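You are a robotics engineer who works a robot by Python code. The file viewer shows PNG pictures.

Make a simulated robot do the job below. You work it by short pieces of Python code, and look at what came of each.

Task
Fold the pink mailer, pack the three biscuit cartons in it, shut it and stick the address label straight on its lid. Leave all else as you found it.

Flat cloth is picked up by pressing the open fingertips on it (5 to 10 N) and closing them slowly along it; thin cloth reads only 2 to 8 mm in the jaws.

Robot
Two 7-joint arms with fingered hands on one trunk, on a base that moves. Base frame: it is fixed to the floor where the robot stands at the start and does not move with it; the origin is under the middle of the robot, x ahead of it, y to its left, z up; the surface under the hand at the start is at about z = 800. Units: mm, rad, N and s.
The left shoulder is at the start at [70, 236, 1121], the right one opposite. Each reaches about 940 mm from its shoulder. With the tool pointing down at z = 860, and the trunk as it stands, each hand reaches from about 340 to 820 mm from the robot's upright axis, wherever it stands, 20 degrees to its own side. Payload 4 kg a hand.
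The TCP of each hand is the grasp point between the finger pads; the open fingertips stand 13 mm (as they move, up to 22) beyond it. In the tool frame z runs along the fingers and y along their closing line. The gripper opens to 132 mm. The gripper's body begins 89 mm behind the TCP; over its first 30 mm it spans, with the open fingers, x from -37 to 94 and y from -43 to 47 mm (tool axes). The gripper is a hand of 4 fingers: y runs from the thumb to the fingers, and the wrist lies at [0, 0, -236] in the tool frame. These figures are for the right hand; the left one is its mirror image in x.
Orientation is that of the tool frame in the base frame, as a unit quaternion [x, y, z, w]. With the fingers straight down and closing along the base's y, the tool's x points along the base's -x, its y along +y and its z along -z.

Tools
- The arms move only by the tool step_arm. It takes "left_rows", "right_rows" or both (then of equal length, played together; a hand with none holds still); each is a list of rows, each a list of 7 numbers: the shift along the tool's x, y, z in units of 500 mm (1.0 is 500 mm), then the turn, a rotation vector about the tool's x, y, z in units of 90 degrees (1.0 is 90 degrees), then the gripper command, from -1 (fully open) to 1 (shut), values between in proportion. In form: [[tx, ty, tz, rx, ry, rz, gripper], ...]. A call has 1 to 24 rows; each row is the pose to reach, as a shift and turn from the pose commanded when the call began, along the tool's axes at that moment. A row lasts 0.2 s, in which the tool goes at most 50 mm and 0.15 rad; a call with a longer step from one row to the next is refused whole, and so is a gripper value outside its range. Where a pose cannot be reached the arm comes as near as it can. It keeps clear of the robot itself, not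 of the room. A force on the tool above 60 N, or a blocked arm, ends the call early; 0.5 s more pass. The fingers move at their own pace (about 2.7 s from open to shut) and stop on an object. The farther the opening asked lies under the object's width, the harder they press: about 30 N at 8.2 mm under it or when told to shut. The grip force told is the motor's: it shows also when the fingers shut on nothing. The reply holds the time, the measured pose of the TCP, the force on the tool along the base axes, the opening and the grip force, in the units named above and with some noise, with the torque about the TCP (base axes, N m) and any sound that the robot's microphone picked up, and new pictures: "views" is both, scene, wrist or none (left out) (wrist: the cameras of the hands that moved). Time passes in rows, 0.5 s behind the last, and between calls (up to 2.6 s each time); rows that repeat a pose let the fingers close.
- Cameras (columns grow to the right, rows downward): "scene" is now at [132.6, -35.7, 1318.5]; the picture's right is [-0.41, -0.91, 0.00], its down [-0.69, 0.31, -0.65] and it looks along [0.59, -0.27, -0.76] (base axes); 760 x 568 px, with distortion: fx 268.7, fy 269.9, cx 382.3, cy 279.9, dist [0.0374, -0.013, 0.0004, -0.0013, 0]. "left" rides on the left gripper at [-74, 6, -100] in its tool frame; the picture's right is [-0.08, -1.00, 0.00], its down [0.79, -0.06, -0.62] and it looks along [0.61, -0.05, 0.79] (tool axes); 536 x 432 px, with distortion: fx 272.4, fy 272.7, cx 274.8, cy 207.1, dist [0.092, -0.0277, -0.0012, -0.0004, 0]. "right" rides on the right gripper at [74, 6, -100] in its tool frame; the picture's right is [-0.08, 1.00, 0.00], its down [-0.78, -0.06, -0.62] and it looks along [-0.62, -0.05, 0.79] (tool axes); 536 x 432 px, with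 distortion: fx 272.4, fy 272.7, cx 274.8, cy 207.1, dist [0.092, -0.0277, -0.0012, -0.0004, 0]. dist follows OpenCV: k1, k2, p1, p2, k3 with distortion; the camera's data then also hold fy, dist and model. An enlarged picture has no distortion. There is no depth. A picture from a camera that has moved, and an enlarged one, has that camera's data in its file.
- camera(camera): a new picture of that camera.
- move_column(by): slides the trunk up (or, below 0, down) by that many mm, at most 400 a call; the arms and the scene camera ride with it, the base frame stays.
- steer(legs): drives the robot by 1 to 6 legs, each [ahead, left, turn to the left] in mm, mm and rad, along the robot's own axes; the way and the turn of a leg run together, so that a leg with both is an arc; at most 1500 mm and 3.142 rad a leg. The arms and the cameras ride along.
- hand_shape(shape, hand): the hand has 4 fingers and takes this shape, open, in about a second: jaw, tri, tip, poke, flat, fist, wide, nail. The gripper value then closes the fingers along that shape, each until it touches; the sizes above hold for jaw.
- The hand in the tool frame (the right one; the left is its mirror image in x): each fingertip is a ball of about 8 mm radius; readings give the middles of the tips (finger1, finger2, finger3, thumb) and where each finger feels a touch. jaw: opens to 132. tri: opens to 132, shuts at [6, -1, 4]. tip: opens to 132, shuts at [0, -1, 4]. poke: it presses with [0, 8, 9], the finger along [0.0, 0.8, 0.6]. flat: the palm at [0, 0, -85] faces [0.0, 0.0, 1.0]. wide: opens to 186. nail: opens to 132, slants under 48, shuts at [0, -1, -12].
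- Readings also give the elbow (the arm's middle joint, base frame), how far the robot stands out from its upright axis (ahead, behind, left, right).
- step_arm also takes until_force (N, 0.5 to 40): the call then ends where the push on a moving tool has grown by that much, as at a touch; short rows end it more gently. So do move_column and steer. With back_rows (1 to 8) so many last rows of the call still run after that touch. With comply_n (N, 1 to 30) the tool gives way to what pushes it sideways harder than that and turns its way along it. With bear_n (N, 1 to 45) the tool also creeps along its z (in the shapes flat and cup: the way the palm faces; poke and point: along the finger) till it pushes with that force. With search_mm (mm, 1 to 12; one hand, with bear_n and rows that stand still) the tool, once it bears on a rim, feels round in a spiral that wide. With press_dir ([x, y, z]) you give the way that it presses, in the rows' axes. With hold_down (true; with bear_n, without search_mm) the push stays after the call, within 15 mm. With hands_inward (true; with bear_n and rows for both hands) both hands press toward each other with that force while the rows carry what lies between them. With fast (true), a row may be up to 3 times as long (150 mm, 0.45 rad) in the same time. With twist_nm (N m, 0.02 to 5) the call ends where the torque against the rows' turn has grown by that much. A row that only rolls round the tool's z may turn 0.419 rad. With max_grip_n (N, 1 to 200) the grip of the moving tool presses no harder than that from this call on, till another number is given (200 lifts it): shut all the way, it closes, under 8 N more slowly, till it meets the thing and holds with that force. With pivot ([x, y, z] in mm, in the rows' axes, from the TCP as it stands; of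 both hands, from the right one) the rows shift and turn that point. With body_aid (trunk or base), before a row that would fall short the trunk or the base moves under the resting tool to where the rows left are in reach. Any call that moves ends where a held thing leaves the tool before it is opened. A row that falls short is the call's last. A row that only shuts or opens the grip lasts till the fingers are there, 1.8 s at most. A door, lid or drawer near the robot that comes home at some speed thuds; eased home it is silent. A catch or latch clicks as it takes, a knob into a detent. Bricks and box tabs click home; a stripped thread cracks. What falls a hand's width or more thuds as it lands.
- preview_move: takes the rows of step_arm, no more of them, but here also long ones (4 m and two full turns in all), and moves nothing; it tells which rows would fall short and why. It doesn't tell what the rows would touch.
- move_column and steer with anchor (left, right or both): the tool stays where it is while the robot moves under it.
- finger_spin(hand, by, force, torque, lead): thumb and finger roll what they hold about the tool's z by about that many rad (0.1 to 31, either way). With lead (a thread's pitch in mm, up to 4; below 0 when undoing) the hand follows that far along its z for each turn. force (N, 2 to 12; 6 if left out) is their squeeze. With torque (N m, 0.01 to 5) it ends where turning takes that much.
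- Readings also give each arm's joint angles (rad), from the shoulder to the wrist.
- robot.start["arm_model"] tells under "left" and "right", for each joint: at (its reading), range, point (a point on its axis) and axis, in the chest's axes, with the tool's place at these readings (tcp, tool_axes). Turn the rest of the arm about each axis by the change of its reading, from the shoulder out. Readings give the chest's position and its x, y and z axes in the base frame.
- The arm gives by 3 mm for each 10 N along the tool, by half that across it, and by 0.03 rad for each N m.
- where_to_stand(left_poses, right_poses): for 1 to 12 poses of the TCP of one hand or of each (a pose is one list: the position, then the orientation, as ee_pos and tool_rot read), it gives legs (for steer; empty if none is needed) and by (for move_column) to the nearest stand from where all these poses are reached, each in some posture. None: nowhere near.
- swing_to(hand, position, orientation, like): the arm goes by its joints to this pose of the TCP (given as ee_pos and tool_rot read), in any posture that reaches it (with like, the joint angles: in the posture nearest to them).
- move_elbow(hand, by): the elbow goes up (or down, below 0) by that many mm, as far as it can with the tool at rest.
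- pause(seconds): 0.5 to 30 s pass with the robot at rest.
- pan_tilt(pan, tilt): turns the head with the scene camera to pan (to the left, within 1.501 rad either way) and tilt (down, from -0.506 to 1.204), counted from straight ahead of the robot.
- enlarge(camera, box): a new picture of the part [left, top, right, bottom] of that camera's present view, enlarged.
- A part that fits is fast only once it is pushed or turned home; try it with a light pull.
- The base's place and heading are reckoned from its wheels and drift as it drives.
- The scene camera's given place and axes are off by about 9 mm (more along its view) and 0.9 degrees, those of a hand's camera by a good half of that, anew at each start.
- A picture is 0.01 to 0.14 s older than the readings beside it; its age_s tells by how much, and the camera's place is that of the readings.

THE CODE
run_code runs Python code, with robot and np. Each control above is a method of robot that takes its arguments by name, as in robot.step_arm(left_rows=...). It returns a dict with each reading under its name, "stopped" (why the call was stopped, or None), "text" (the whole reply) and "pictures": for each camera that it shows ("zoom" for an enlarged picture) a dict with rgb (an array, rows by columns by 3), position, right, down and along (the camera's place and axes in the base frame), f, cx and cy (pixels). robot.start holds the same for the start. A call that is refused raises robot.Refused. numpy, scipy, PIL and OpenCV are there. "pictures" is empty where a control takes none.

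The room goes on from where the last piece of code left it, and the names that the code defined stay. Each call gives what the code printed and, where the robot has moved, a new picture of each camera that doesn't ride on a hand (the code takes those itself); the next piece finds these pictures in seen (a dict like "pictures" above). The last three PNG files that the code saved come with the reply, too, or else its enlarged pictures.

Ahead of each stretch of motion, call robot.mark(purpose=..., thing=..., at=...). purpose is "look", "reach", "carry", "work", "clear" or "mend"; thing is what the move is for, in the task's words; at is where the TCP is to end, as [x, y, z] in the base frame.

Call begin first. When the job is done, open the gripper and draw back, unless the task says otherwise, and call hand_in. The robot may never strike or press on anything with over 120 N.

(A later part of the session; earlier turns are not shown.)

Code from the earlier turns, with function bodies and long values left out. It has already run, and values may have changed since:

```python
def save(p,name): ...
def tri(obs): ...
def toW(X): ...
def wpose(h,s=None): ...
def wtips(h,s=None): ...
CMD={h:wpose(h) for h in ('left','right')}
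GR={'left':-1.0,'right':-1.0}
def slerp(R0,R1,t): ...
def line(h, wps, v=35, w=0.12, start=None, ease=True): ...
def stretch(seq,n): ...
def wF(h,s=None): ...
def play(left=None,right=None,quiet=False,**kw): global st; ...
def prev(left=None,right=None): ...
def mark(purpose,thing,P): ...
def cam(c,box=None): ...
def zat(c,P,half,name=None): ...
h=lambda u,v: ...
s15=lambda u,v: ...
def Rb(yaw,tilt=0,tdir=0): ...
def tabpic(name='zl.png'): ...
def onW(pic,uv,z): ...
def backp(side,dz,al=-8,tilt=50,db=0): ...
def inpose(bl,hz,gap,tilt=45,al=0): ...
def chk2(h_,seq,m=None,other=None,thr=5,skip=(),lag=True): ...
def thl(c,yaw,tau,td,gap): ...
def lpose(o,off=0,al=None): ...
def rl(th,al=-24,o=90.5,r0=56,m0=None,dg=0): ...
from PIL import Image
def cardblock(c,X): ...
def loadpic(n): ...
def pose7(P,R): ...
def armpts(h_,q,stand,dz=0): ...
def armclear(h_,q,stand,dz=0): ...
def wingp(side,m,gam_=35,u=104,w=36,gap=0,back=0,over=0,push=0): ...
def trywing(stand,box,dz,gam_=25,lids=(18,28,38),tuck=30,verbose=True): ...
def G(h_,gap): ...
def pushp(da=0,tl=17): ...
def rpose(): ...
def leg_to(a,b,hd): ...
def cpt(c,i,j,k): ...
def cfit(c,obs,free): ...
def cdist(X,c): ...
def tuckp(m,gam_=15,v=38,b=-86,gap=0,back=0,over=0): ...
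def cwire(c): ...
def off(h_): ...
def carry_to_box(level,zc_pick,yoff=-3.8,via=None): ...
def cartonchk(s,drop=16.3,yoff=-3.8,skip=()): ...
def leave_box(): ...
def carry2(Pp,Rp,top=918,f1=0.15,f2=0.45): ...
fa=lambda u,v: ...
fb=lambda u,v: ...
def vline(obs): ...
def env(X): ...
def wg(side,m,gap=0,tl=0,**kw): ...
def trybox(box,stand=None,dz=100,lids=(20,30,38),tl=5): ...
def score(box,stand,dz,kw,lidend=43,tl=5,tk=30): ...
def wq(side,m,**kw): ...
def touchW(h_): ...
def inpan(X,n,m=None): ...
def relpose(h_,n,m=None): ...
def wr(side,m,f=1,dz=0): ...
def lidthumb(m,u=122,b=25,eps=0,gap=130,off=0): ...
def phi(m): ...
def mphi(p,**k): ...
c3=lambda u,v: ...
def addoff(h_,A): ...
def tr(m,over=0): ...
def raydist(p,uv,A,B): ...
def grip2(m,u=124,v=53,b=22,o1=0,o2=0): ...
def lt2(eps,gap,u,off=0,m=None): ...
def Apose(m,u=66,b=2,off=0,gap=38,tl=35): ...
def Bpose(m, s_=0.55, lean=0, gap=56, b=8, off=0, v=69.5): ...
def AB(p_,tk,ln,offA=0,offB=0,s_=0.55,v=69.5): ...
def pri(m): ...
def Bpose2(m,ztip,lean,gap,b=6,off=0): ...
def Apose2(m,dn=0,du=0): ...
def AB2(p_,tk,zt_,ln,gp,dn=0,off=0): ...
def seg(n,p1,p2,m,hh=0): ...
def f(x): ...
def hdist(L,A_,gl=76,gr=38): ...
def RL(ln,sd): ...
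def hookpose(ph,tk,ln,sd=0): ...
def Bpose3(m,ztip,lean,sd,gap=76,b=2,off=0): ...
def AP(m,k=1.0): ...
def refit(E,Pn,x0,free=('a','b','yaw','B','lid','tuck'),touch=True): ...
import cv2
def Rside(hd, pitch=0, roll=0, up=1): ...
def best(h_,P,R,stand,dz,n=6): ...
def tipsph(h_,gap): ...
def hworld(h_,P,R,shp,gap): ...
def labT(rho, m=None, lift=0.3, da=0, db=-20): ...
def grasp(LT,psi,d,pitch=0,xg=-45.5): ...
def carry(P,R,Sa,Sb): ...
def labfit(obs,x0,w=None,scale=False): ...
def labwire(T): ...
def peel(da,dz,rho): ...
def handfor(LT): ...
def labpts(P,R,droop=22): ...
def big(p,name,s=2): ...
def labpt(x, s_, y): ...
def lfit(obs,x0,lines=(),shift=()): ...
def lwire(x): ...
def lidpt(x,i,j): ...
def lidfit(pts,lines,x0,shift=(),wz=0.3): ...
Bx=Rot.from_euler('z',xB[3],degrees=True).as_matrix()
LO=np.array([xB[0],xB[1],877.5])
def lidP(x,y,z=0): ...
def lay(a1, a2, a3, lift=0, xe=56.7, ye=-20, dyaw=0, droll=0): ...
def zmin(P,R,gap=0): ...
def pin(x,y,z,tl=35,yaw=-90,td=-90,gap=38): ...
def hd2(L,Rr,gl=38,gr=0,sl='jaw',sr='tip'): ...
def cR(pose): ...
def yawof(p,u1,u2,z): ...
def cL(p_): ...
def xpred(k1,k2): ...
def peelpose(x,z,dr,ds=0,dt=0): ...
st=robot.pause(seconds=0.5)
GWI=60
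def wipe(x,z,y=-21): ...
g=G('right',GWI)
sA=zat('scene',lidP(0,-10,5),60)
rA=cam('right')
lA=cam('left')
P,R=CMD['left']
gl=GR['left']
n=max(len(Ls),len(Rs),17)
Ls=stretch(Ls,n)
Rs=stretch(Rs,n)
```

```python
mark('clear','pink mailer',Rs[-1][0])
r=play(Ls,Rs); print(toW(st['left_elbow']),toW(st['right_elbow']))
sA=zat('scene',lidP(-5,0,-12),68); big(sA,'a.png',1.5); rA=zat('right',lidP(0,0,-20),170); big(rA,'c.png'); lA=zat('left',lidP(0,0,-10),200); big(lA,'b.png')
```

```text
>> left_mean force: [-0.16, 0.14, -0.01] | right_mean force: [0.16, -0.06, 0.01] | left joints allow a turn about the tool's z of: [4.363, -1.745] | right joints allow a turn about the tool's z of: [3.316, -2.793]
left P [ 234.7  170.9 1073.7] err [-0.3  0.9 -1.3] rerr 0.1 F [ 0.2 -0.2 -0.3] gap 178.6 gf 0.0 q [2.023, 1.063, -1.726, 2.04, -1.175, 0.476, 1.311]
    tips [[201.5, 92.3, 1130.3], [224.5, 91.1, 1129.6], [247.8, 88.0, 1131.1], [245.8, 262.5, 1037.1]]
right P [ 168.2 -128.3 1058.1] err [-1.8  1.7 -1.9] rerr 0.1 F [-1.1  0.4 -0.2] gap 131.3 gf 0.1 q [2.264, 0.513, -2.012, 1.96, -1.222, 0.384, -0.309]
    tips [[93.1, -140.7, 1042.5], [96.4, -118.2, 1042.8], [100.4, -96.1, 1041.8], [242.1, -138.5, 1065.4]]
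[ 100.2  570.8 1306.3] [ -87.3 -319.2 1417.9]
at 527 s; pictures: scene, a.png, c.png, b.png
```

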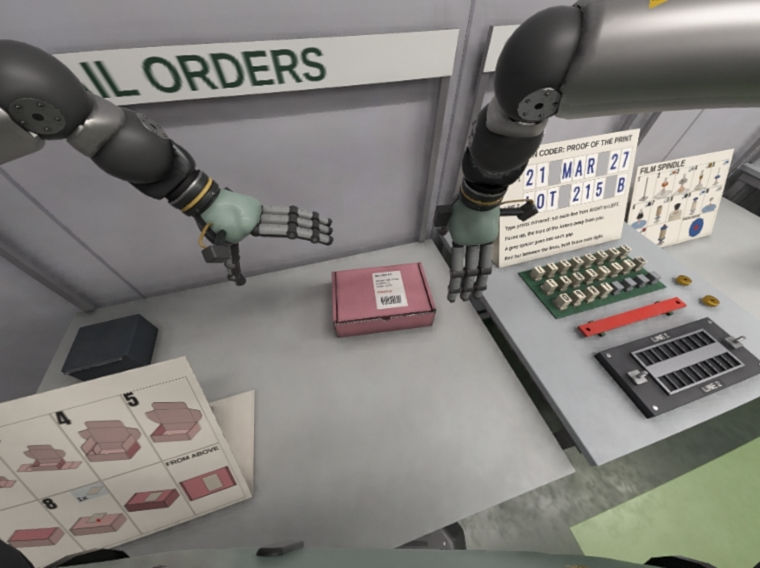

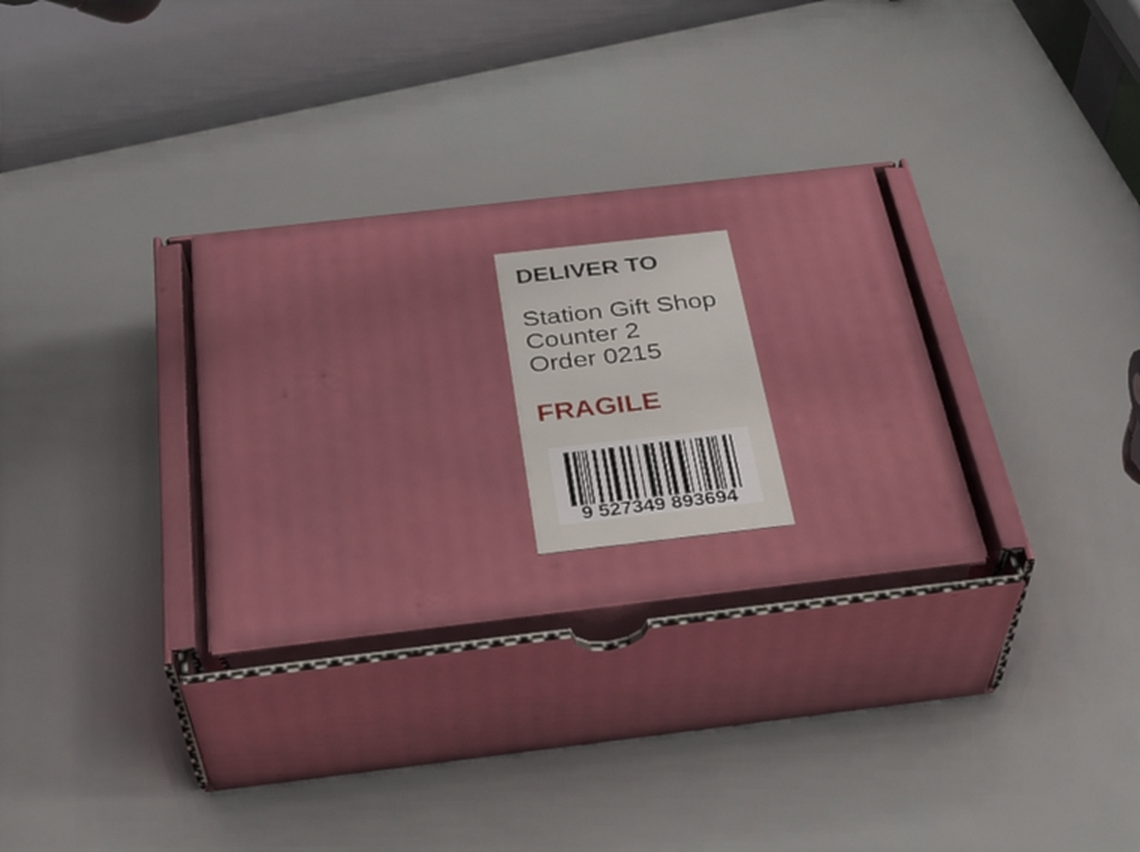

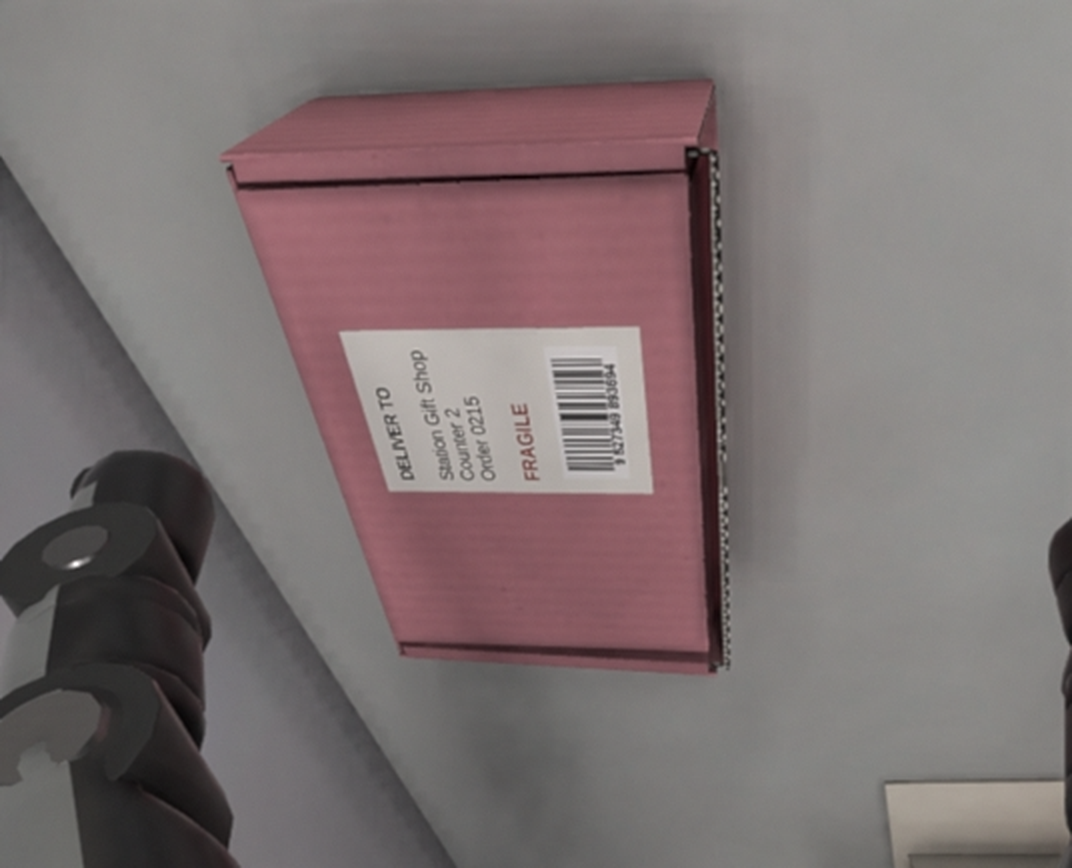

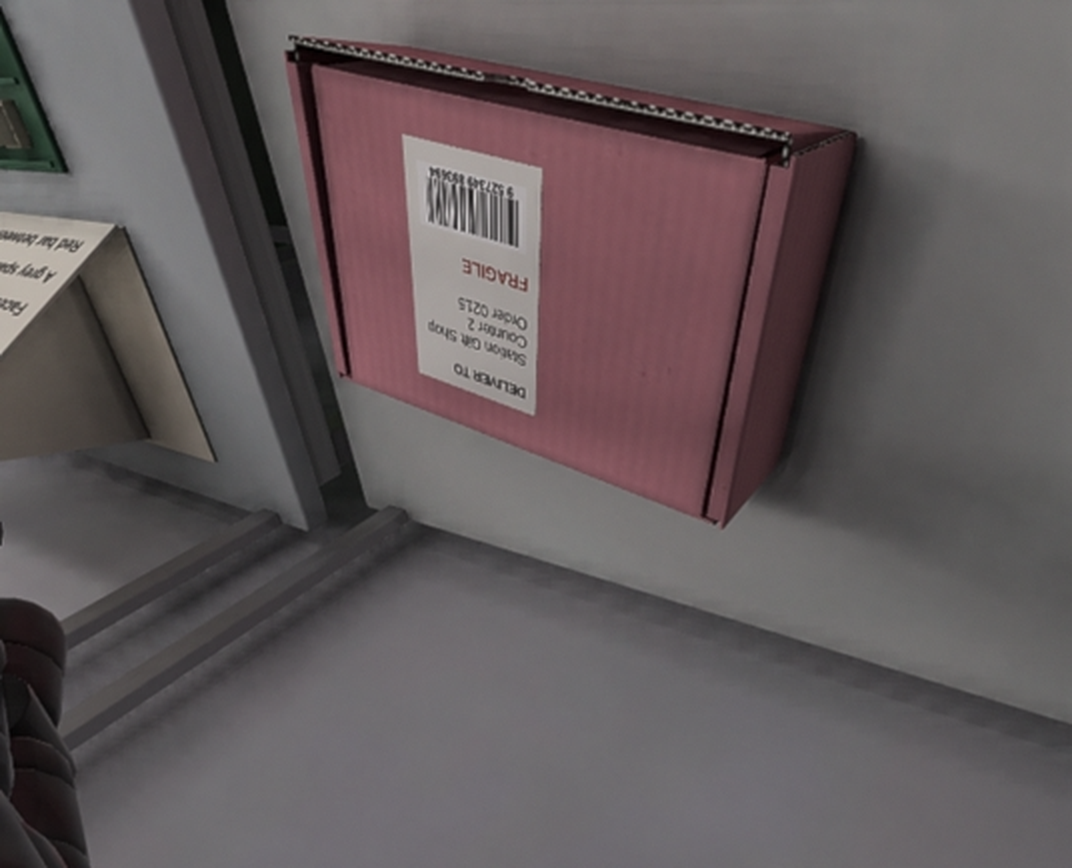

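```python
def hom(pts): return cv2.getPerspectiveTransform(np.float32(pts),np.float32([[78.5,112.5],[78.5,-112.5],[-78.5,-112.5],[-78.5,112.5]]))
for nm,lidc,lab in (('scene',[(191,236),(873,166),(987,562),(208,654)],[(494,254),(727,230),(795,524),(538,554)]),('right',[(401,642),(238,191),(688,174),(708,651)],[(387,491),(339,331),(639,326),(653,494)]),('left',[(702,516),(347,376),(311,64),(768,158)],[(535,415),(420,372),(402,135),(542,168)])):
    L_=cv2.perspectiveTransform(np.float32([lab]),hom(lidc))[0]; d=(L_[0]+L_[1]-L_[2]-L_[3]); e=(L_[0]+L_[3]-L_[1]-L_[2])
    print(nm,L_.round(1).tolist(),'skew %.2f %.2f'%(np.degrees(np.arctan2(d[1],d[0])),np.degrees(np.arctan2(-e[0],e[1]))))
for nm,o in (('lid front left',[(sA,s15(208,654)),(rA,h(708,651)),(lA,h(768,158))]),('lid front right',[(sA,s15(987,562)),(rA,h(688,174)),(lA,h(311,64))]),('lid back left',[(sA,s15(191,236)),(rA,h(401,642)),(lA,h(702,516))]),('lid back right',[(sA,s15(873,166)),(rA,h(238,191)),(lA,h(347,376))])):
    X,res=tri(o); print(nm,toW(X).round(1),res.round(1))
Image.fromarray(robot.start['pictures']['scene']['rgb']).save('a.png'); save(cam('scene'),'b.png')
```

```text
scene [[57.599998474121094, 16.299999237060547], [57.400001525878906, -59.70000076293945], [-57.900001525878906, -59.79999923706055], [-58.0, 16.299999237060547]] skew 0.04 -0.02
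right [[59.70000076293945, 16.700000762939453], [58.099998474121094, -59.400001525878906], [-58.099998474121094, -59.400001525878906], [-58.0, 17.200000762939453]] skew -0.14 -0.66
left [[58.400001525878906, 17.0], [58.5, -57.099998474121094], [-57.29999923706055, -59.70000076293945], [-57.400001525878906, 16.299999237060547]] skew 0.80 0.05
lid front left [213.2 107.4 875. ] [0.7 2.  1.9]
lid front right [ 181.5 -114.4  877.7] [1.6 2.5 1.8]
lid back left [364.6  86.5 880.9] [0.3 0.3 0.5]
lid back right [ 330.4 -135.5  885.9] [1.9 1.6 1.3]
at 527 s; pictures: a.png, b.png
```

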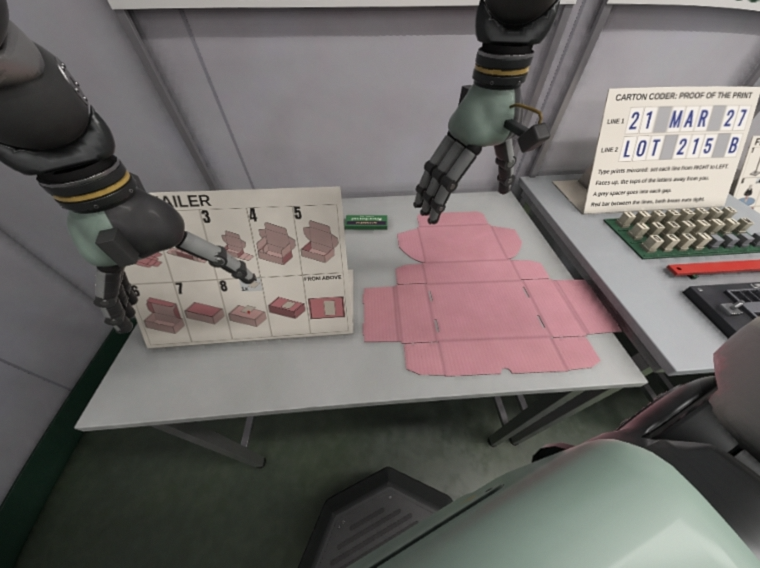

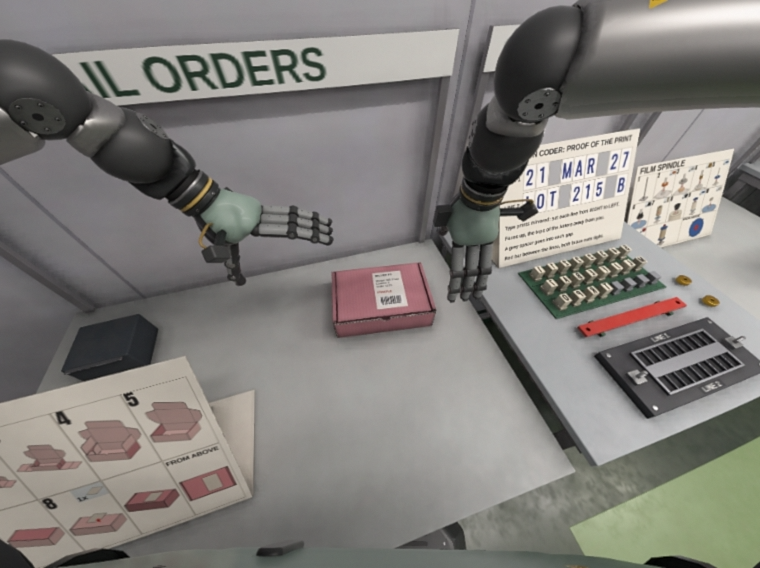

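Request:
hand_in()

```text
Handed in.
```

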